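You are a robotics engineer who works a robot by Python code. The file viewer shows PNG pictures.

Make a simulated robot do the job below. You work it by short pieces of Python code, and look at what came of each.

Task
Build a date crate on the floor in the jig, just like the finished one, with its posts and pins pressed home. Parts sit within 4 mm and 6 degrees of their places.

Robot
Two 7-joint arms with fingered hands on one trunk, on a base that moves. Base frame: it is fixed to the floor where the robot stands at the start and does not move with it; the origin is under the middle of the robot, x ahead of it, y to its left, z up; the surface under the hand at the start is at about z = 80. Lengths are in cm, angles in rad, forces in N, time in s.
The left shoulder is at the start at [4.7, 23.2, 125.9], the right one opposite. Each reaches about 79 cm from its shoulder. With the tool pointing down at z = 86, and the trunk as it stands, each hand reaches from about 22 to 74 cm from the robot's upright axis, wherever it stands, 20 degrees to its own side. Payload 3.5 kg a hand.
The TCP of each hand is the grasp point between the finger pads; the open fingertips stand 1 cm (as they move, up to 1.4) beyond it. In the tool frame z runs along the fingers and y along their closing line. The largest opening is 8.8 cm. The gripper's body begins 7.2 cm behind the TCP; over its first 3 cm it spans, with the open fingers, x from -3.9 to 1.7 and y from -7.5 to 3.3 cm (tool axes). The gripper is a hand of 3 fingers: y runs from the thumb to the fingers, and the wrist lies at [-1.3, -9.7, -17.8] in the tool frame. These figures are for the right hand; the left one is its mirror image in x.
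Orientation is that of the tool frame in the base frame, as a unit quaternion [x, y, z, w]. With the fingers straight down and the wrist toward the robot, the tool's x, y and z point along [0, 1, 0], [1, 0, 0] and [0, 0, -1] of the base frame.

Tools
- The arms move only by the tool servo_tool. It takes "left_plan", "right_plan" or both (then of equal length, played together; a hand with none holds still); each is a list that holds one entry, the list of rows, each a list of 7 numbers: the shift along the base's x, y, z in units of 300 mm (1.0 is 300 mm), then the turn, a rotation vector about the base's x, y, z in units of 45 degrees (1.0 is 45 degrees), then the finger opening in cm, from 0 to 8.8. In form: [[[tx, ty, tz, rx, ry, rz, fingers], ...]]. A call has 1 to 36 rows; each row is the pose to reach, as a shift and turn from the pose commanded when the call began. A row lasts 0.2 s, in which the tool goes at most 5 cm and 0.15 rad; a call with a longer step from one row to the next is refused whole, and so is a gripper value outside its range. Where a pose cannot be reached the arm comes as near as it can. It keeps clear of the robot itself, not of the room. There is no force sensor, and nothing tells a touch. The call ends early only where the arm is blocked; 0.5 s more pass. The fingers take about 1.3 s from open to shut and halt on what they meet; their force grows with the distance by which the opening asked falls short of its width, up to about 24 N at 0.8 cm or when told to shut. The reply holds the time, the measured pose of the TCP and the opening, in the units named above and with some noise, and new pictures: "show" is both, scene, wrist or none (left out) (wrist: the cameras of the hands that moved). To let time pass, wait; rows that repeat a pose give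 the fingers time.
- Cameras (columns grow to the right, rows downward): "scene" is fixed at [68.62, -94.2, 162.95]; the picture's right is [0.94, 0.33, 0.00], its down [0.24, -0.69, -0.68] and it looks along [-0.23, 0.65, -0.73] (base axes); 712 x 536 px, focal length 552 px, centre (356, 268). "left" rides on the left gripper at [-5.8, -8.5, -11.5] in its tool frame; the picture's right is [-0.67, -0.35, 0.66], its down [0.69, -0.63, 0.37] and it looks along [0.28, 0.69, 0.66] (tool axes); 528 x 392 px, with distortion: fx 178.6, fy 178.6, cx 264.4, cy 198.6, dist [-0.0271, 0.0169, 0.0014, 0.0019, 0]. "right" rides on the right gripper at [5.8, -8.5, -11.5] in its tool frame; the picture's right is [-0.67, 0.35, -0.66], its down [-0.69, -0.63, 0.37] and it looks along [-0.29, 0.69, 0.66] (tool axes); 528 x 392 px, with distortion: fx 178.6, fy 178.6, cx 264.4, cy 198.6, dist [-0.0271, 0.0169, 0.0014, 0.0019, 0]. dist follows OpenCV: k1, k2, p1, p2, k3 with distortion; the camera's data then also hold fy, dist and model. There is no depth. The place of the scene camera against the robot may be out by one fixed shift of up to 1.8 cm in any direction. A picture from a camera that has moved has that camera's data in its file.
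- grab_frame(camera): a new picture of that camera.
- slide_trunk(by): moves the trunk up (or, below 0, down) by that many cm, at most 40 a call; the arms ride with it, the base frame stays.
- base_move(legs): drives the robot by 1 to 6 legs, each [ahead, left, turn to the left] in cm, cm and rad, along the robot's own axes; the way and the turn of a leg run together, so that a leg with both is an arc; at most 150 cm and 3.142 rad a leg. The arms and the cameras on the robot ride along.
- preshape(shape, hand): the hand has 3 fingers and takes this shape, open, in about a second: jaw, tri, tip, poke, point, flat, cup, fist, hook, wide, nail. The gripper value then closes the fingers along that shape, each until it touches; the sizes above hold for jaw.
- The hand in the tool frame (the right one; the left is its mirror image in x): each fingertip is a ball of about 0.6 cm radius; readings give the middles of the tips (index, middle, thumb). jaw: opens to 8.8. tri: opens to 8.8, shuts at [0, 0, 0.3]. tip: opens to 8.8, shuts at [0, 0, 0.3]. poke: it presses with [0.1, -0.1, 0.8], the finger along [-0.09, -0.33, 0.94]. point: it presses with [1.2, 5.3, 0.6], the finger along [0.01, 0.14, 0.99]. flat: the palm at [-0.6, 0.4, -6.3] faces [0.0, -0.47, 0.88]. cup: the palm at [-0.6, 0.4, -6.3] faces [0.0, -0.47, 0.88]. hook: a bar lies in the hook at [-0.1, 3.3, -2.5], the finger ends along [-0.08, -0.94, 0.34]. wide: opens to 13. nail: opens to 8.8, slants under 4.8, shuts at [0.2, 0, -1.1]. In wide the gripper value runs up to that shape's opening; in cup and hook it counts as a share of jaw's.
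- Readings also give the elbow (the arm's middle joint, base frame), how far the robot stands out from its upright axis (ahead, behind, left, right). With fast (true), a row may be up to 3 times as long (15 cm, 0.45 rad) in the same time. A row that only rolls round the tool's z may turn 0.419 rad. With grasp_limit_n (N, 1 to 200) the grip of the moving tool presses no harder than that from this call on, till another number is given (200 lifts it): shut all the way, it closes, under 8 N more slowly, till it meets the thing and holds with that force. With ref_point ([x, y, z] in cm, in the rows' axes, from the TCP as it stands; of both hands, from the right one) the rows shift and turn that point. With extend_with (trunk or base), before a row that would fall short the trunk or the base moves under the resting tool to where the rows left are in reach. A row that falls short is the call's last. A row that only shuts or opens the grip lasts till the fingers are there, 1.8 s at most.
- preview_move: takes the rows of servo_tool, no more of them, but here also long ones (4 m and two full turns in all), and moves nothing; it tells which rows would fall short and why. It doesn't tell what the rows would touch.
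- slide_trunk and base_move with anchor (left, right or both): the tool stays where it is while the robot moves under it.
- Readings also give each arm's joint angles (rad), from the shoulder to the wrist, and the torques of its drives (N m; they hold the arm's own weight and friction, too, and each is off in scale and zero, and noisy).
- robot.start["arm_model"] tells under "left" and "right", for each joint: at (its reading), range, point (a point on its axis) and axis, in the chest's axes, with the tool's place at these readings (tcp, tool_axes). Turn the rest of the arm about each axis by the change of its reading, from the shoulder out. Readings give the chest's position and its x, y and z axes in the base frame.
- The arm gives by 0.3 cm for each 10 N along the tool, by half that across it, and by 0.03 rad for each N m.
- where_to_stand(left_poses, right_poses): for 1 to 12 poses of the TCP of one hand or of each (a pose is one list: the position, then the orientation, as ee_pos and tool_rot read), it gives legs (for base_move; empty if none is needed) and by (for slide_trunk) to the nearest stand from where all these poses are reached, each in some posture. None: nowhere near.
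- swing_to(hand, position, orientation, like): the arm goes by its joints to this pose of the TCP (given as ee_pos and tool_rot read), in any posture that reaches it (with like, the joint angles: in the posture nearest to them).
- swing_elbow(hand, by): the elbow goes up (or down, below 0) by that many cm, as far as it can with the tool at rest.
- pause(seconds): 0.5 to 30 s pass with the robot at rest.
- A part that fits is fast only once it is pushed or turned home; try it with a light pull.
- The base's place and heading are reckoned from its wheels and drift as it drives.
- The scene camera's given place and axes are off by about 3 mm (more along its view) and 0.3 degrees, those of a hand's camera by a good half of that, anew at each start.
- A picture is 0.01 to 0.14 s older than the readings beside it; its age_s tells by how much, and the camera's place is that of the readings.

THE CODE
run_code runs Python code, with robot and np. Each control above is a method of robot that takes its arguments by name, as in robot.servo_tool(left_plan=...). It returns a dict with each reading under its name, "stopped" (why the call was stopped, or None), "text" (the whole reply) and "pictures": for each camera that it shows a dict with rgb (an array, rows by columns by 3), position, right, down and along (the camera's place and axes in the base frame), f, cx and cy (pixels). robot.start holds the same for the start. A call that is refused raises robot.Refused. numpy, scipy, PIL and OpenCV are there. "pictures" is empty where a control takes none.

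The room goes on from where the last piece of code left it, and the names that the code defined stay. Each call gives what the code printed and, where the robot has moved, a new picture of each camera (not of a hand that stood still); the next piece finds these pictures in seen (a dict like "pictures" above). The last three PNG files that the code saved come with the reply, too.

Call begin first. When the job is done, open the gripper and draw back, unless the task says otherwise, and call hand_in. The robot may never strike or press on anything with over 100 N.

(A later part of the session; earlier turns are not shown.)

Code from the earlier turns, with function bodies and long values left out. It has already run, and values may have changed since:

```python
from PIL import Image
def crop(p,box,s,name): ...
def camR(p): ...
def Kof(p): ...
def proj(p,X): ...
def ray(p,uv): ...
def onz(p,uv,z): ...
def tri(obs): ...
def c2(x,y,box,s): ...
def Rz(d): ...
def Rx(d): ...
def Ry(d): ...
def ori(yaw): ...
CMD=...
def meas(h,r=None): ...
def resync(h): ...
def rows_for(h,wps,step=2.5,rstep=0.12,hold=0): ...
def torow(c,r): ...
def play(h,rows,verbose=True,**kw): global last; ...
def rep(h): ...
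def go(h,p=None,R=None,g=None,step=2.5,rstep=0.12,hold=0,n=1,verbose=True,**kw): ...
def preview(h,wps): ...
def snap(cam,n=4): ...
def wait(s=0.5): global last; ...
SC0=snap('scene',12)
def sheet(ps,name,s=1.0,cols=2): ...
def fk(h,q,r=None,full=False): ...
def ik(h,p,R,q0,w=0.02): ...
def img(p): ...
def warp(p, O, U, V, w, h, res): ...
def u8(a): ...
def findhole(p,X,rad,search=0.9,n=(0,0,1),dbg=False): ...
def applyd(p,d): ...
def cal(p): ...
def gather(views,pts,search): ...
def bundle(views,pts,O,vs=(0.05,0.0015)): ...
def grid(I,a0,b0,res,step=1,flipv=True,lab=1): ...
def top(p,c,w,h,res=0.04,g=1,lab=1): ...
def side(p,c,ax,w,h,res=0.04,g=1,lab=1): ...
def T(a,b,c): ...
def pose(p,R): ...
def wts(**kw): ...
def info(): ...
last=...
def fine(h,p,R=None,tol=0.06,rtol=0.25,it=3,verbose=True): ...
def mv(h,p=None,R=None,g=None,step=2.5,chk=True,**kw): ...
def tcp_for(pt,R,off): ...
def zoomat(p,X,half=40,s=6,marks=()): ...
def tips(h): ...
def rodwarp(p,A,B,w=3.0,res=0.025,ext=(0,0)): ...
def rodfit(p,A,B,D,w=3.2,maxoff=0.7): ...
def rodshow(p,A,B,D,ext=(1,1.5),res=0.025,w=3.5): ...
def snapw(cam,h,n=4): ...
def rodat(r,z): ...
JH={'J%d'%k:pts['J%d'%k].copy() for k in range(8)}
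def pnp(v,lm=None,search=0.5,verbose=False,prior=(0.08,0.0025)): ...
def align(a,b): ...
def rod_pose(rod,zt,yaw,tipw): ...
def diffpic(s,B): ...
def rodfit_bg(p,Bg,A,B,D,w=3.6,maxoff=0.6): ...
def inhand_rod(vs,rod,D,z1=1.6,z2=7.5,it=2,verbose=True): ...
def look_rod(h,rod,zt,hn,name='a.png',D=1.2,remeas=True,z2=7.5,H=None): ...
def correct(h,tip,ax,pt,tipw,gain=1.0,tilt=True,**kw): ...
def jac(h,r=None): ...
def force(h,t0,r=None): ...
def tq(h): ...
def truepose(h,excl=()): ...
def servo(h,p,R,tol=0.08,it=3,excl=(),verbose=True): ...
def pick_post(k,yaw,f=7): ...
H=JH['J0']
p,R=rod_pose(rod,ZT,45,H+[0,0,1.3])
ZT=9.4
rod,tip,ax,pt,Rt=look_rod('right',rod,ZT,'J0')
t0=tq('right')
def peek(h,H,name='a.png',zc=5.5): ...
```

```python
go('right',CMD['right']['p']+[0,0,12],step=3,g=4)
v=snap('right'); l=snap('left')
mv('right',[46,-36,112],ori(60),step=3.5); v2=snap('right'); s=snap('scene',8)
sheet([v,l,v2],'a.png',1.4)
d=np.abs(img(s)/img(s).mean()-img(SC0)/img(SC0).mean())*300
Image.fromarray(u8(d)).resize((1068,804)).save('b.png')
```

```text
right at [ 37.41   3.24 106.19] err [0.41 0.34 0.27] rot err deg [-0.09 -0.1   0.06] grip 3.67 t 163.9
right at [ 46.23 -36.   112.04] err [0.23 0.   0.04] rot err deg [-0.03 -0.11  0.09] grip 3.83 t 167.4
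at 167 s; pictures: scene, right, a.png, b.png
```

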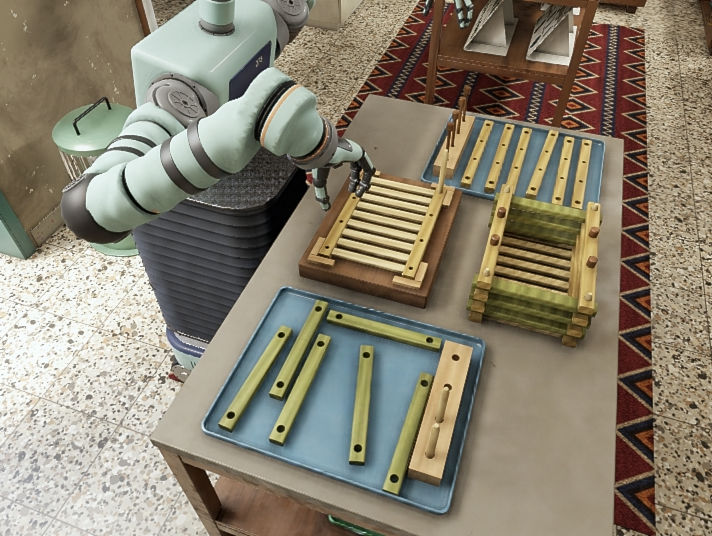

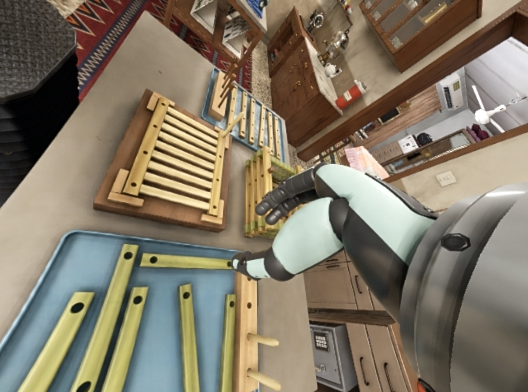

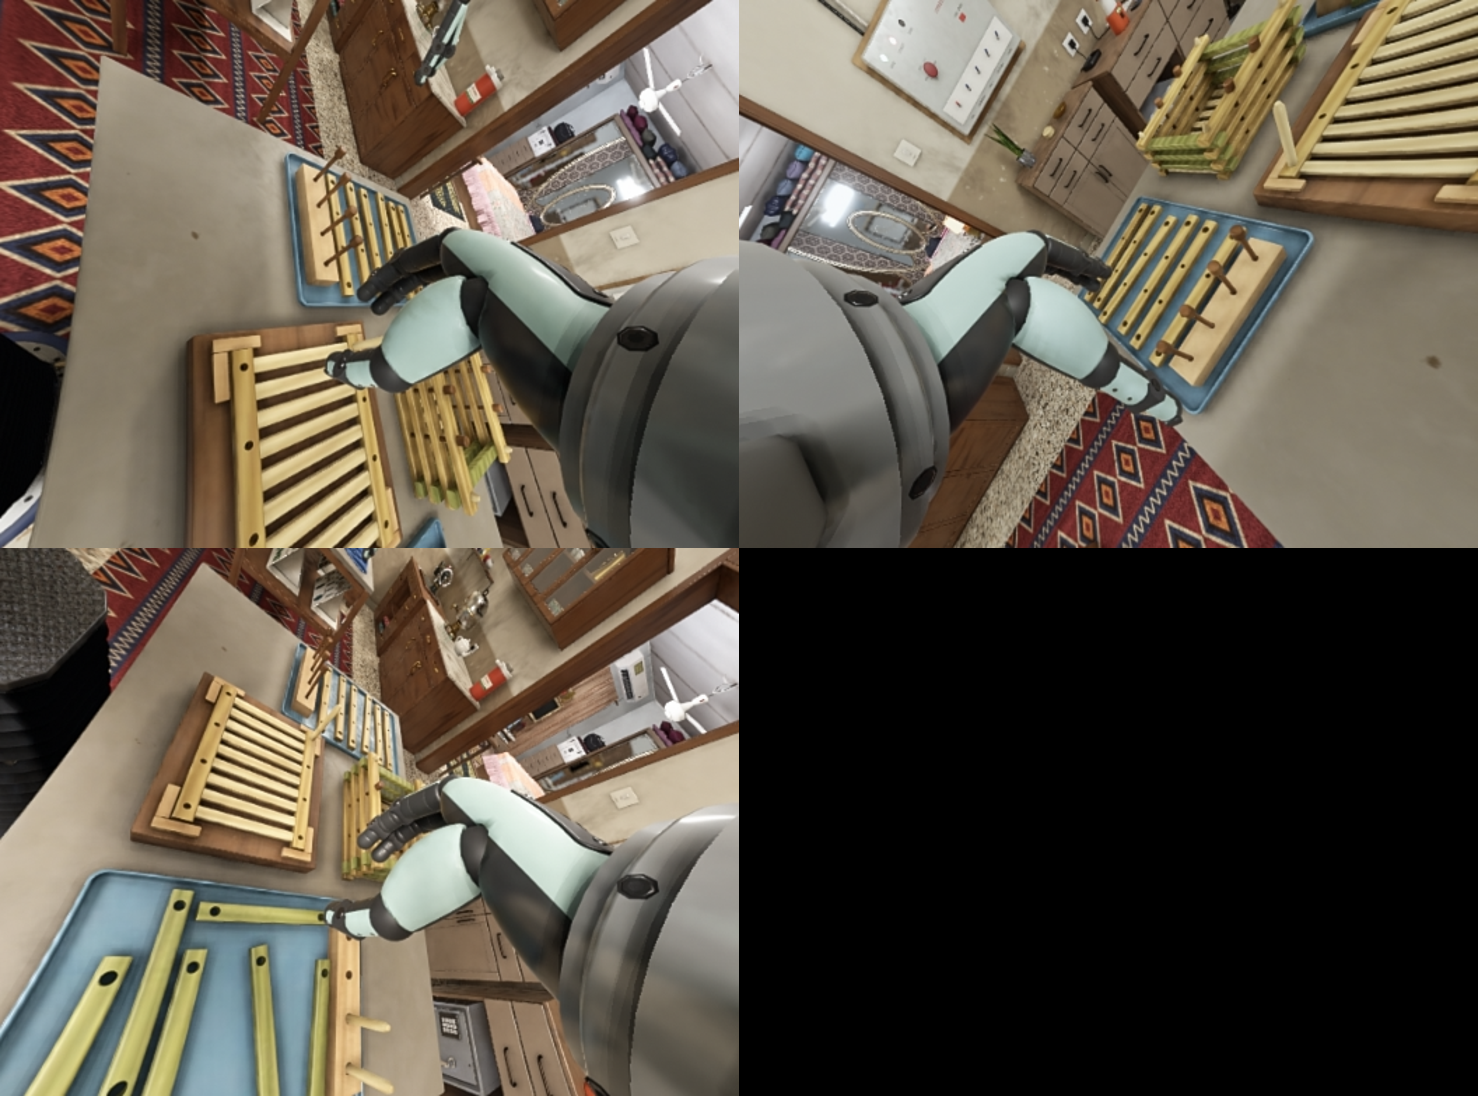

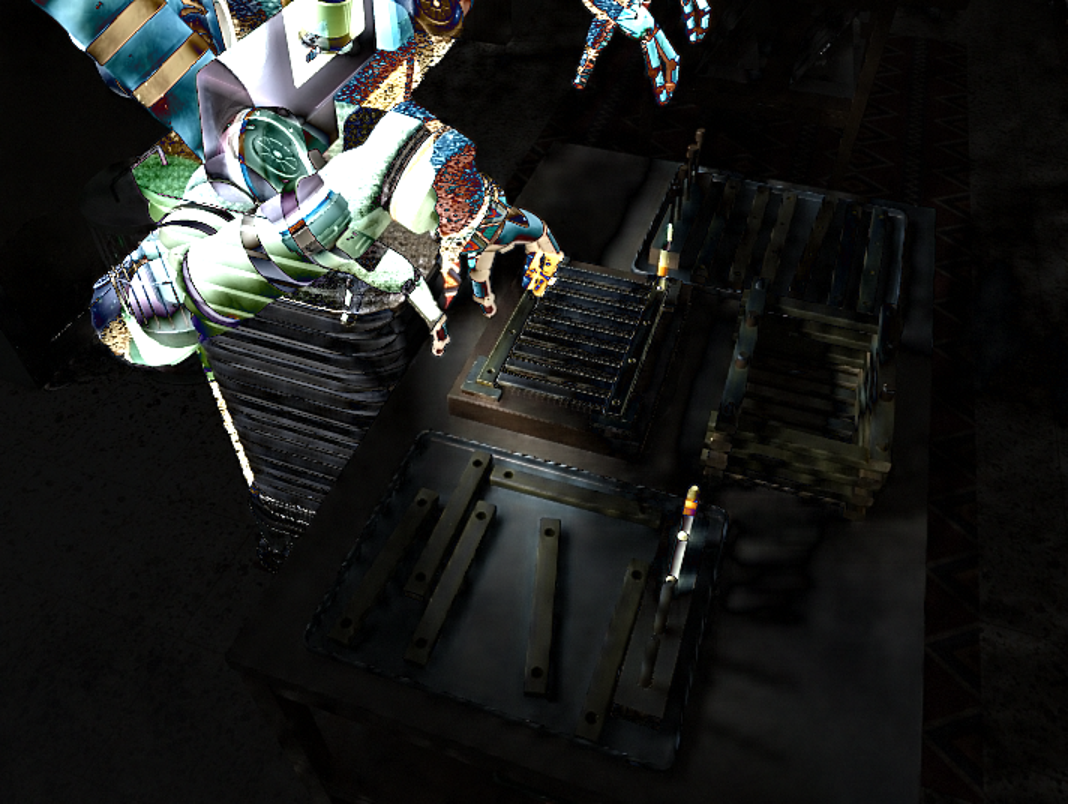

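```python
crop(s,(120,240,300,420),5,'a.png')
for p,yaw in [([32,-36,104],90),([30,-40,104],110),([32,-30,104],120),([30,-36,104],135)]:
    print(p,yaw,preview('right',[dict(p=p,R=ori(yaw))]).split('\n')[0])
for z in (1,5,10,15,20,25):
    print(z,wts(right_poses=[pose([20,-30,z],ori(0))]),'|',wts(right_poses=[pose([20,-30,z],Ry(28)@ori(0))]))
```

```text
[32, -36, 104] 90 right hand would fall short: row 1 (row 1: joint 5 at its end (1 is at the shoulder); short by 10.3 cm and 0.332 rad; another posture of the arm reaches the last pose; with extend_with the robot looks for a place from which the rows are in reach)
[30, -40, 104] 110 right hand would fall short: row 1, 2 (row 1: joint 5 at its end (1 is at the shoulder); short by 5.9 cm and 0.279 rad; another posture of the arm reaches the last pose; with extend_with the robot looks for a place from which the rows are in reach)
[32, -30, 104] 120 right hand would fall short: row 1, 2 (row 1: joint 5 at its end (1 is at the shoulder); short by 5.3 cm and 0.314 rad; another posture of the arm reaches the last pose; with extend_with the robot looks for a place from which the rows are in reach)
[30, -36, 104] 135 right hand would fall short: row 1, 2, 3 (row 1: joint 5 at its end (1 is at the shoulder); short by 3.7 cm and 0.262 rad; another posture of the arm reaches the last pose; with extend_with the robot looks for a place from which the rows are in reach)
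1 legs: None
by: None | legs: None
by: None
5 legs: None
by: None | legs: None
by: None
10 legs: None
by: None | legs: None
by: None
15 legs: None
by: None | legs: None
by: None
20 legs: None
by: None | legs: [[-7.5, -15.0, 0.0], [0.0, 0.0, 0.524]]
by: -10.0
25 legs: []
by: -10.0 | legs: []
by: -10.0
at 167 s; pictures: scene, a.png
```

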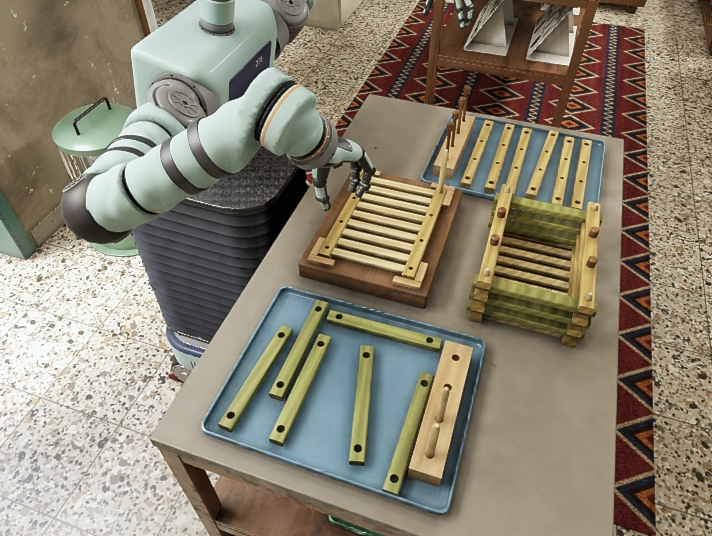

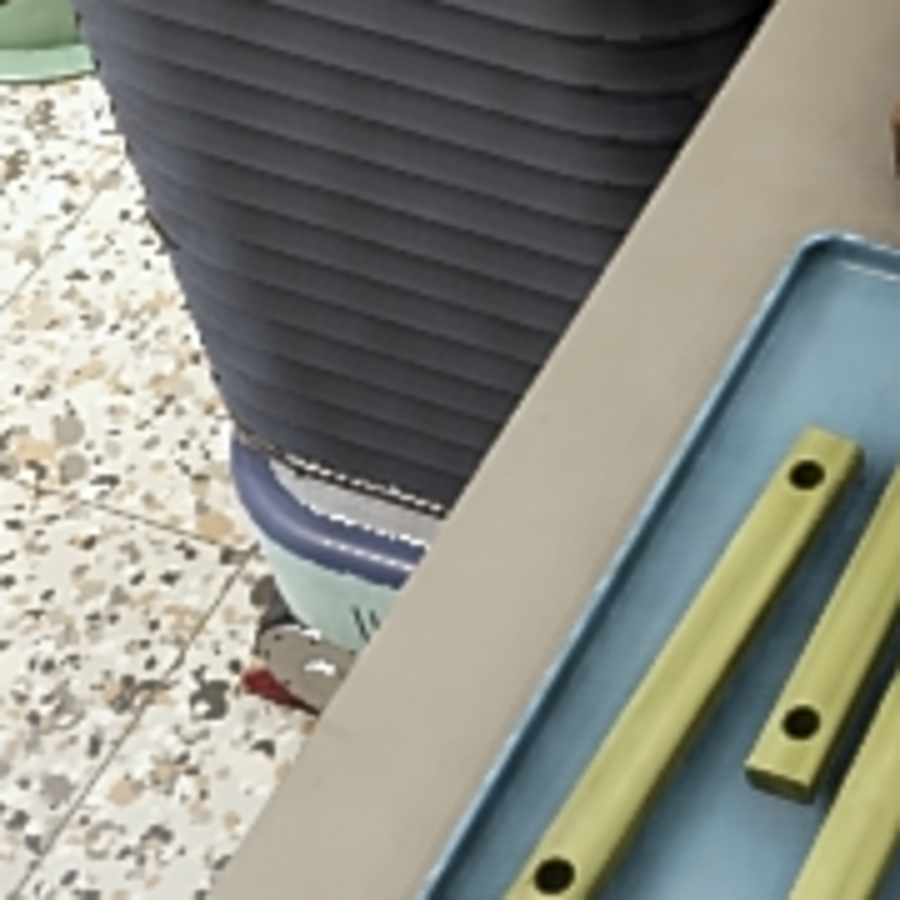

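```python
sheet([top(v2,[44,-9,85.3],40,44,0.06,g=0),top(v,[44,-5,85.3],40,44,0.06,g=0)],'a.png')
crop(v,(0,130,260,392),4,'b.png'); crop(v2,(0,0,260,260),4,'c.png')
```

```text
at 167 s; pictures: a.png, b.png, c.png
```

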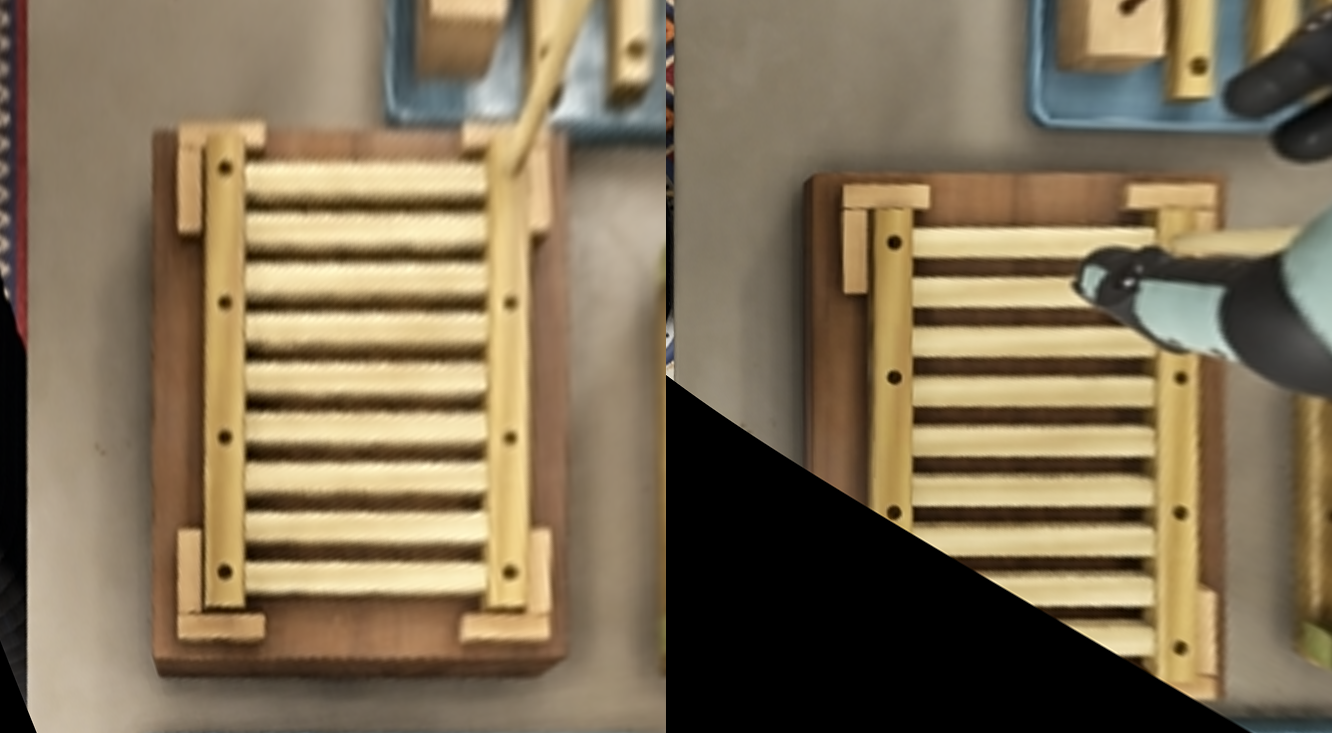

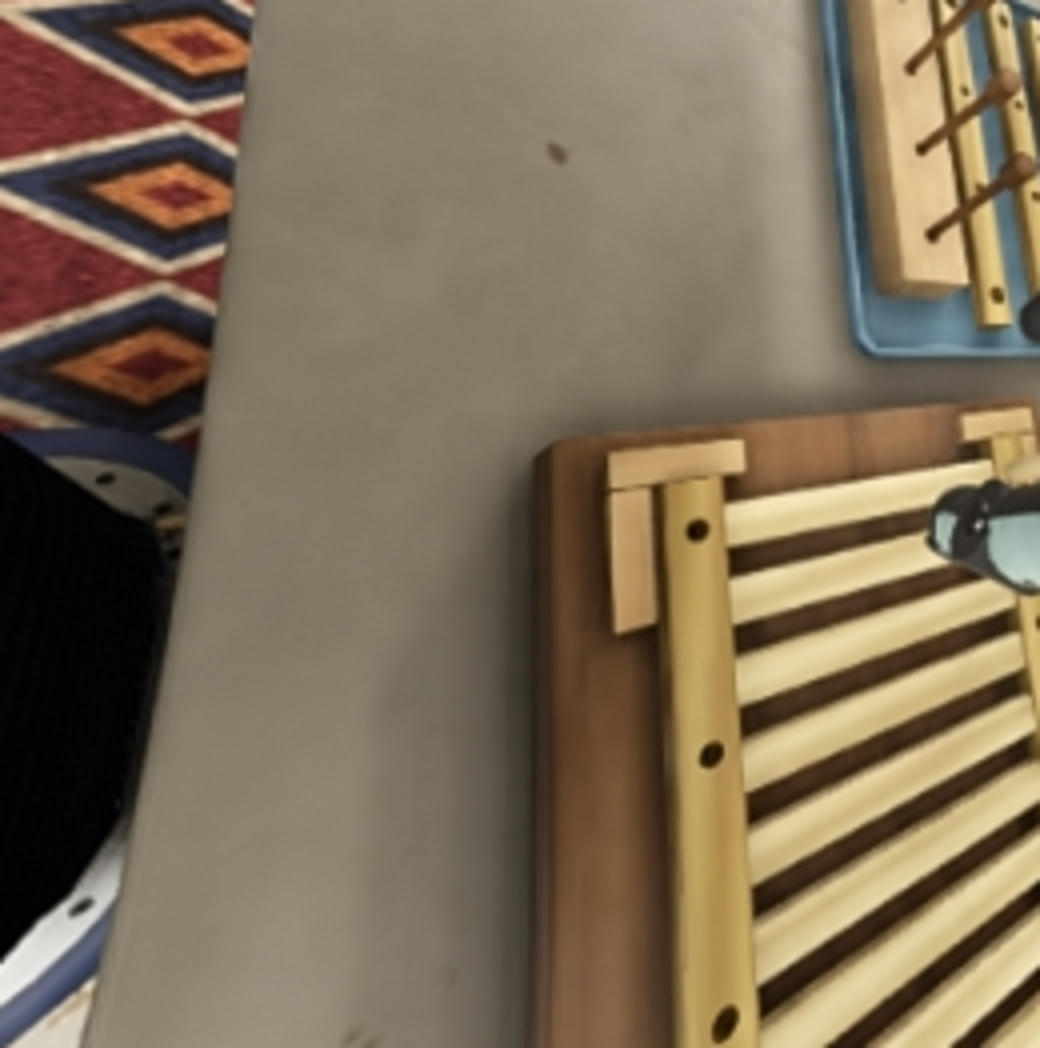

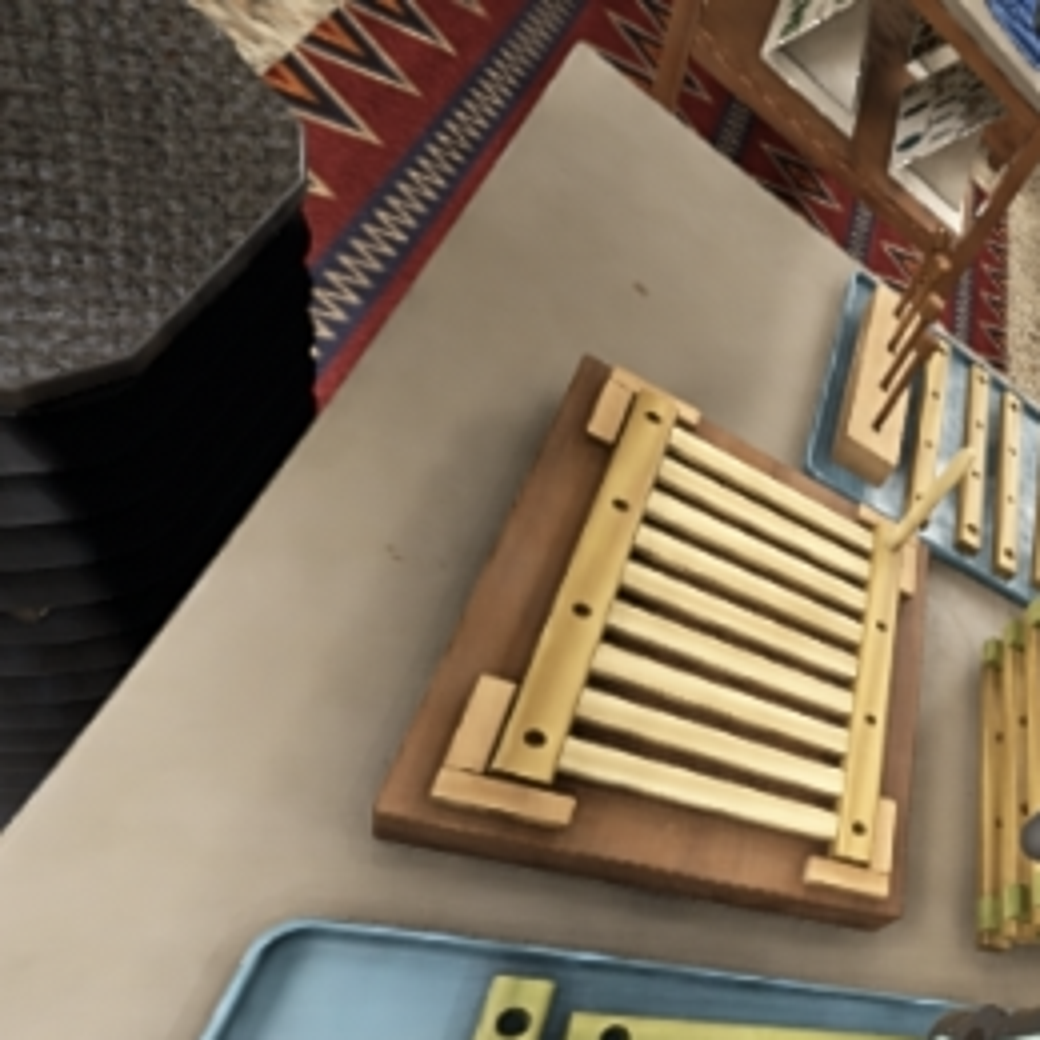

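```python
print(onz(cal(v),(172/4,130+523/4),27))
last=robot.slide_trunk(by=12); info(); resync('left'); resync('right')
for p,yaw in [([30,12,108],-90),([28,20,108],-90),([30,20,108],-60),([30,10,108],-60),([32,8,108],-45),([30,20,108],-120)]:
    print(p,yaw,preview('left',[dict(p=p,R=ori(yaw))]).split('\n')[0])
for p,yaw in [([32,4,108],45),([31,6,108],60),([30,0,108],90)]:
    print(p,yaw,preview('right',[dict(p=p,R=ori(yaw))]).split('\n')[0])
```

```text
[19.07 11.46 27.  ]
chest [-0.43, 0.0, 121.53] pitch 4.5 [-28.9, 16.6] base [-0.05, -0.06, 0.001] out [52.5, 23.0, 58.2, 56.9]
  left [45.98, 32.1, 121.74] [1.148, 1.616, -0.557, 1.918, 2.159, -1.573, 0.806] elbow [15.13, 51.48, 128.44]
  right [46.34, -36.01, 123.99] [1.176, 1.489, -0.499, 1.503, 2.674, -1.918, 0.026] elbow [17.9, -50.56, 126.7]
[30, 12, 108] -90 every row is in reach
[28, 20, 108] -90 every row is in reach
[30, 20, 108] -60 left hand would fall short: row 2 (row 2: joint 4 at its end (1 is at the shoulder); short by 1.7 cm and 0.052 rad; another posture of the arm reaches the last pose; with extend_with the robot looks for a place from which the rows are in reach)
[30, 10, 108] -60 left hand would fall short: row 2 (row 2: joint 4 at its end (1 is at the shoulder); short by 5.4 cm and 0.122 rad; another posture of the arm reaches the last pose; with extend_with the robot looks for a place from which the rows are in reach)
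[32, 8, 108] -45 left hand would fall short: row 1 (row 1: joint 4 at its end (1 is at the shoulder); short by 5.1 cm and 0.087 rad; another posture of the arm reaches the last pose; with extend_with the robot looks for a place from which the rows are in reach)
[30, 20, 108] -120 every row is in reach
[32, 4, 108] 45 every row is in reach
[31, 6, 108] 60 every row is in reach
[30, 0, 108] 90 every row is in reach
at 170 s; pictures: scene, right, left
```

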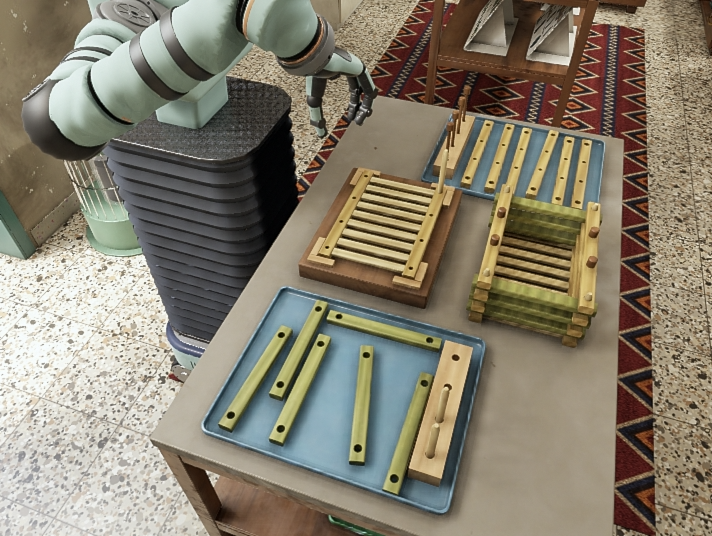

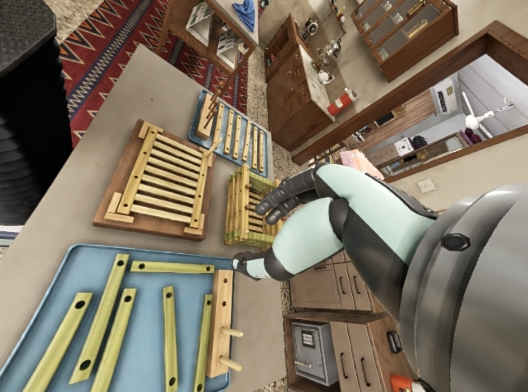

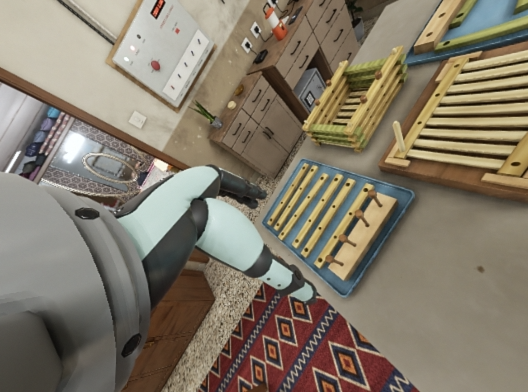

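```python
mv('left',[36,26,112],ori(-90),step=3.5); mv('left',[27,20,100],ori(-90),step=3); wait(0.5)
l=snap('left',6); print(l['position'],proj(cal(l),[19,11.5,27]))
crop(l,(280,140,528,392),4,'a.png')
```

```text
left at [ 35.85  25.98 112.17] err [-0.15 -0.02  0.17] rot err deg [-0.46 -0.46  0.23] grip 8.77 t 172.2
left at [26.55 20.04 99.94] err [-0.45  0.04 -0.06] rot err deg [-0.46 -0.46  0.23] grip 8.77 t 173.9
[ 20.8   28.29 111.61] [402.86 249.49]
at 174 s; pictures: scene, left, a.png
```

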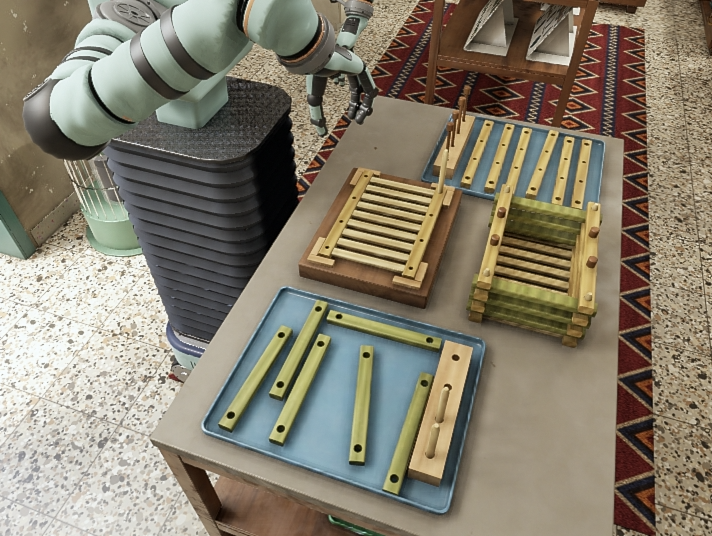

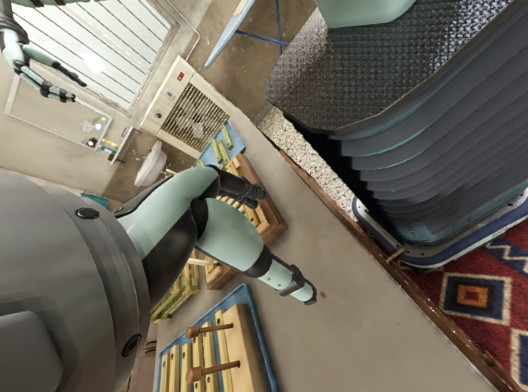

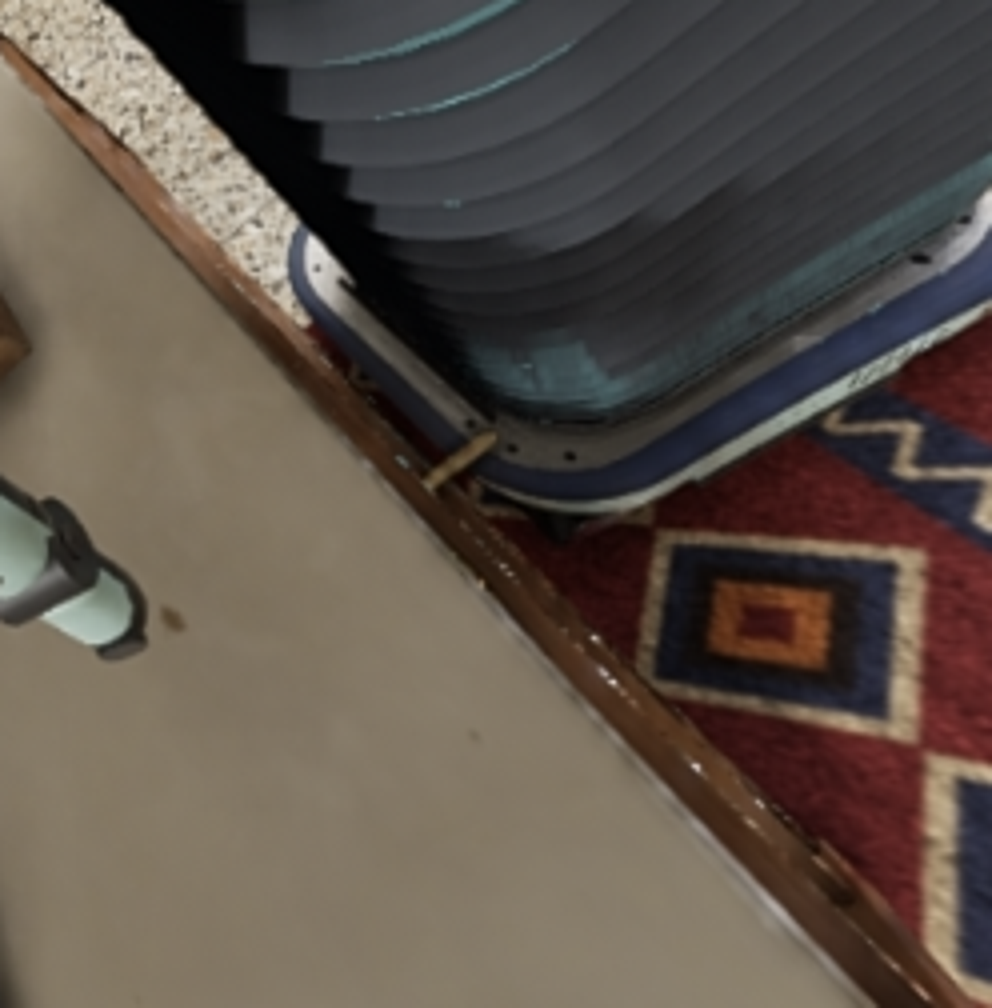

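```python
print(tri([(cal(v),c2(160,527,(0,130),4)),(cal(l),c2(494,435,(280,140),4))]))
DV=[l]
for p,yaw in [([20,36,98],-90),([12,44,96],-70),([8,46,90],-70)]:
    t=preview('left',[dict(p=p,R=ori(yaw))]).split('\n')[0]; print(t)
    if 'every' not in t: continue
    go('left',p,ori(yaw)); wait(0.5); DV.append(snap('left',6)); print(last['left_joint angles'],last['left_elbow'])
sheet([zoomat(x,[21,11.5,27],50,6) for x in DV],'a.png')
```

```text
(array([18.6 , 11.37, 27.94]), [array([ 0.4, -0.1]), array([ 0.1, -0.1])])
every row is in reach
left at [19.9  35.94 97.71] err [-0.1  -0.06 -0.29] rot err deg [-0.46 -0.46  0.23] grip 8.77 t 177.1
[-0.796, 1.347, 0.569, 2.274, 2.429, -1.454, -0.963] [-6.44, 52.83, 119.98]
every row is in reach
left at [11.82 43.79 96.  ] err [-0.18 -0.21  0.  ] rot err deg [-0.26 -0.51 -0.08] grip 8.77 t 179.7
[-0.965, 0.855, 0.829, 2.19, 2.445, -1.772, -0.902] [-17.96, 45.27, 114.33]
every row is in reach
left at [ 7.79 46.12 90.16] err [-0.21  0.12  0.16] rot err deg [-0.37 -0.53 -0.08] grip 8.77 t 181.2
[-0.934, 0.709, 0.737, 2.051, 2.351, -1.852, -1.082] [-19.56, 41.95, 111.21]
at 182 s; pictures: scene, right, left, a.png
```

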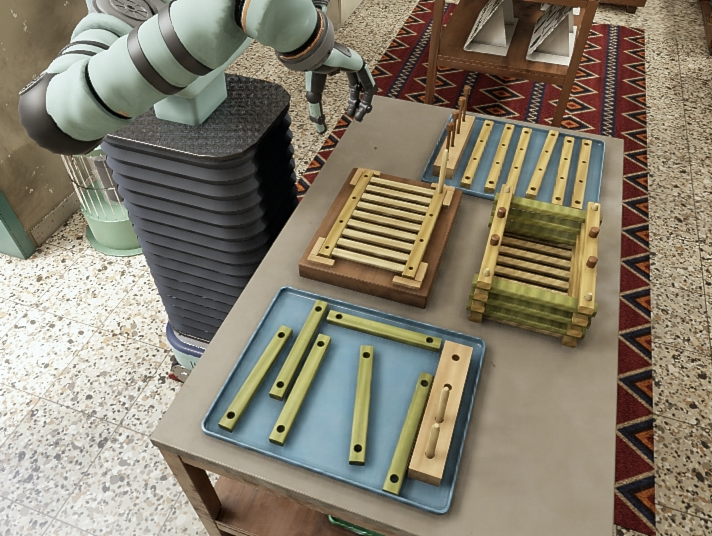

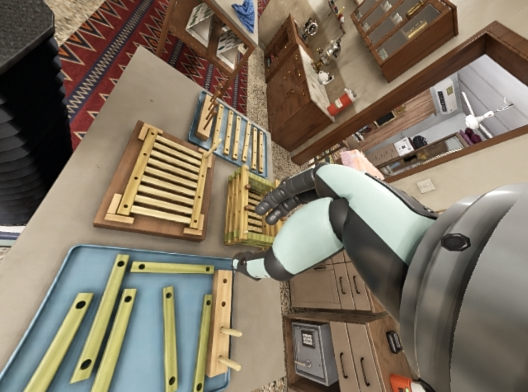

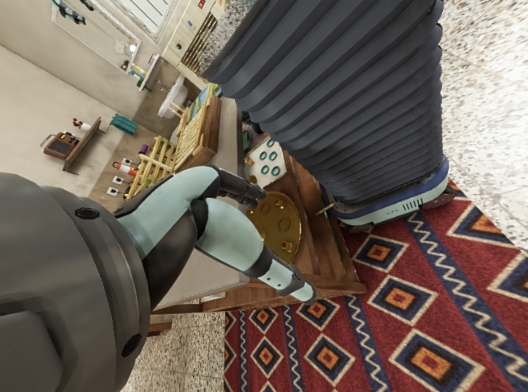

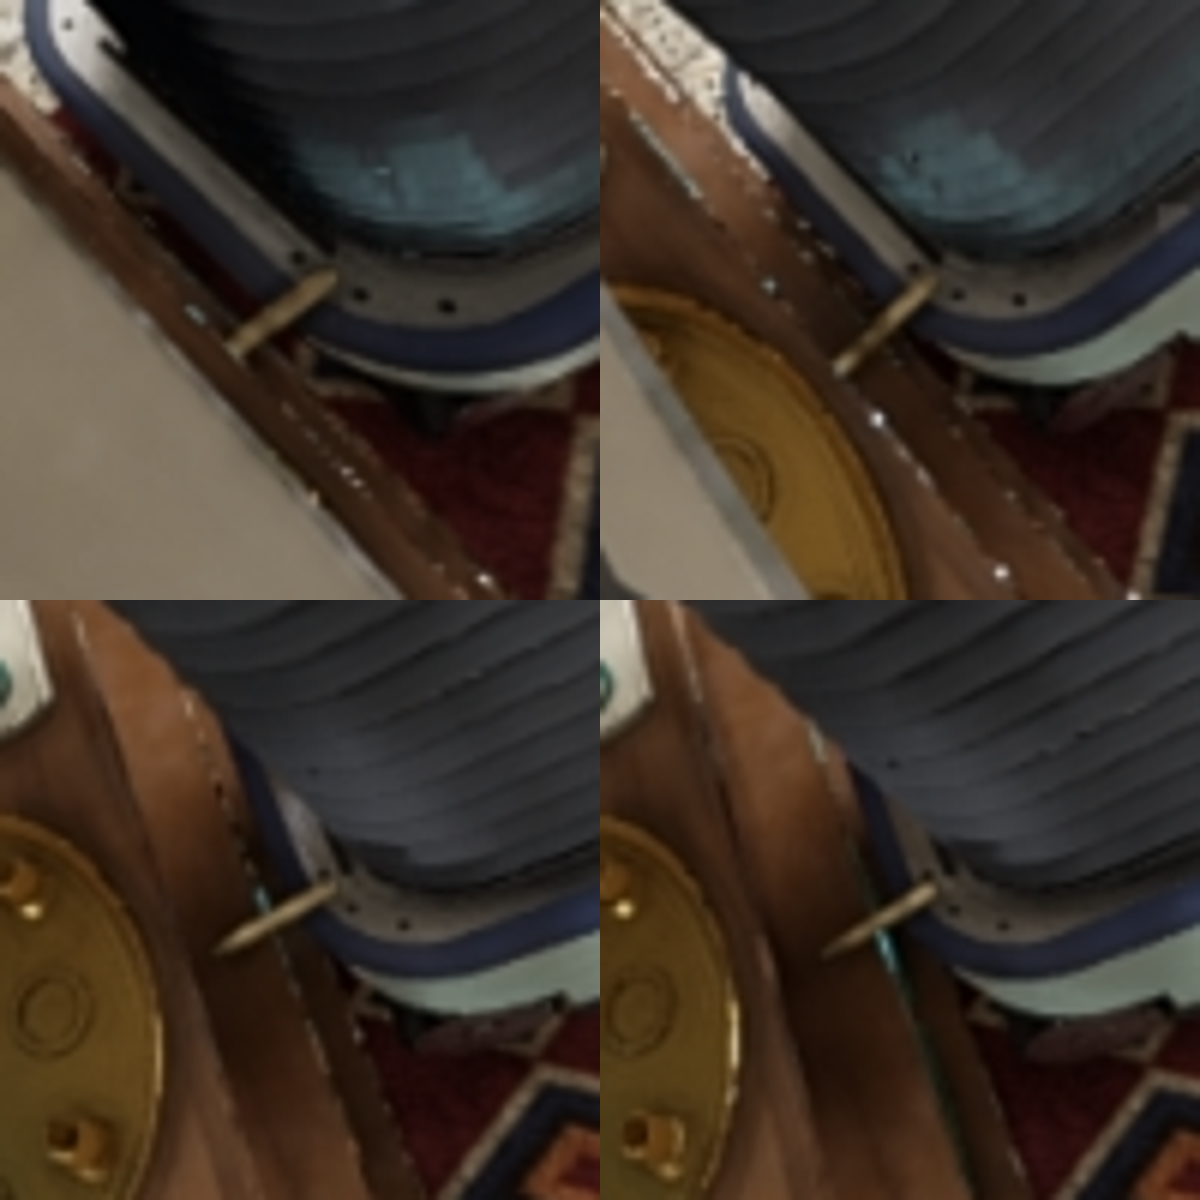

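```python
def zpix(p,X,xy,half,s):
    c=proj(cal(p),X); return np.array([int(round(c[0]))-half+xy[0]/s-0.5,int(round(c[1]))-half+xy[1]/s-0.5])
Xc=[21,11.5,27]
e1=tri([(cal(DV[i]),zpix(DV[i],Xc,xy,50,6)) for i,xy in enumerate([(333,277),(935-600,283),(333,886-600),(935-600,888-600)])]+[(cal(v),c2(160,527,(0,130),4))])
e2=tri([(cal(DV[i]),zpix(DV[i],Xc,xy,50,6)) for i,xy in [(1,(833-600,375)),(2,(215,952-600)),(3,(822-600,956-600))]])
print(e1,e2,np.linalg.norm(e1[0]-e2[0]))
crop(DV[3],(190,90,410,330),4.5,'a.png'); crop(DV[2],(190,90,410,330),4.5,'b.png'); crop(s,(140,410,400,536),4,'c.png')
```

```text
(array([18.57, 11.44, 26.85]), [array([0.8, 0.1]), array([-0.4, -0.3]), array([-0. ,  0.3]), array([ 0.1, -0.2]), array([0.7, 0. ])]) (array([28.81, 12.46, 26.51]), [array([0.1, 0.7]), array([ 0.1, -0.1]), array([ 0. , -0.6])]) 10.304917032117778
at 182 s; pictures: a.png, b.png, c.png
```

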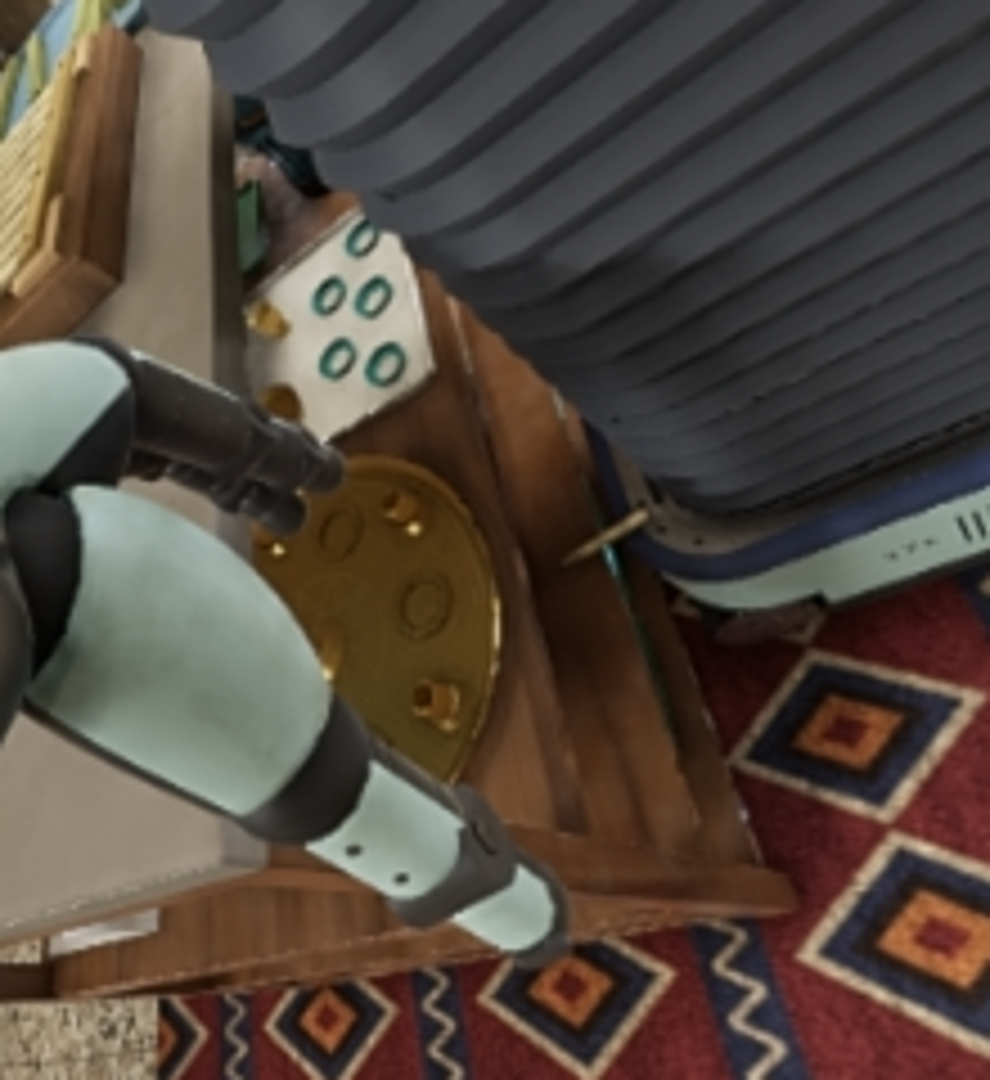

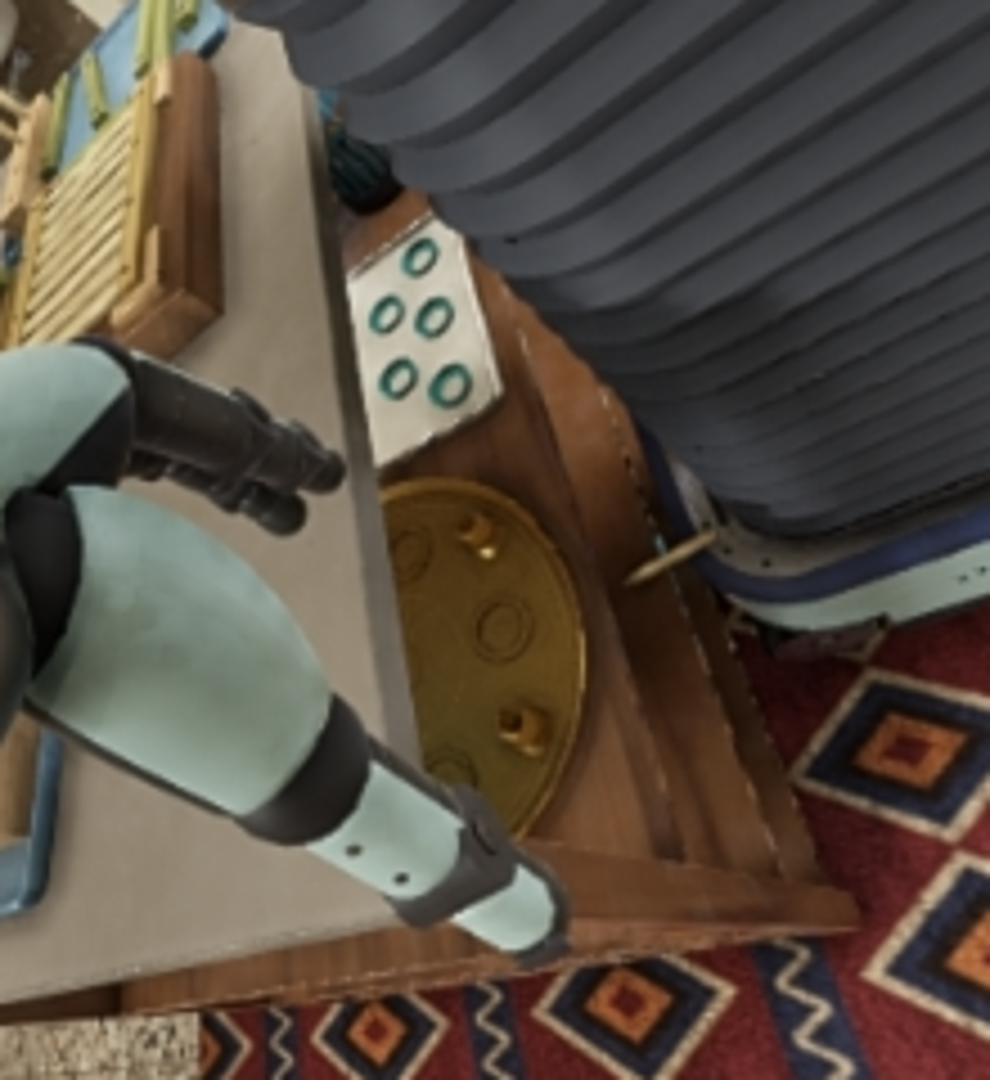

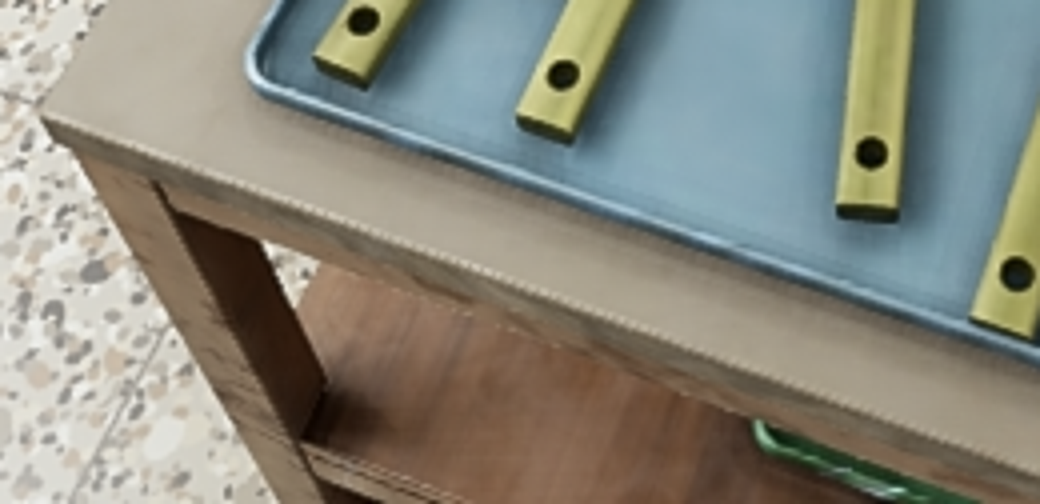

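```python
for p,yaw in [([8,44,76],-70),([8,42,64],-70),([8,40,56],-70)]:
    t=preview('left',[dict(p=p,R=ori(yaw))]).split('\n')[0]; print(t)
    if 'every' not in t: continue
    go('left',p,ori(yaw)); wait(0.5); DV.append(snap('left',6)); print(last['left_joint angles'],last['left_elbow'])
sheet([side(x,[25.5,15,42],'y',70,84,0.12,g=5) for x in (DV[3],DV[-1])],'a.png')
crop(DV[-1],(200,40,460,330),3.8,'b.png')
```

```text
every row is in reach
left at [ 7.64 44.02 76.23] err [-0.36  0.02  0.23] rot err deg [-0.26 -0.51 -0.08] grip 8.77 t 183.4
[-0.693, 0.463, 0.529, 1.777, 1.99, -1.833, -1.319] [-16.38, 37.03, 102.55]
every row is in reach
left at [ 7.9  41.98 64.26] err [-0.1  -0.02  0.26] rot err deg [-0.26 -0.51 -0.08] grip 8.77 t 185.3
[-0.475, 0.311, 0.487, 1.365, 1.717, -1.7, -1.655] [-11.1, 33.93, 96.65]
every row is in reach
left at [ 7.67 39.95 56.33] err [-0.33 -0.05  0.33] rot err deg [-0.28 -0.4  -0.19] grip 8.77 t 187.0
[-0.297, 0.272, 0.492, 0.953, 1.583, -1.508, -1.974] [-5.75, 33.12, 94.45]
at 188 s; pictures: scene, left, a.png, b.png
```

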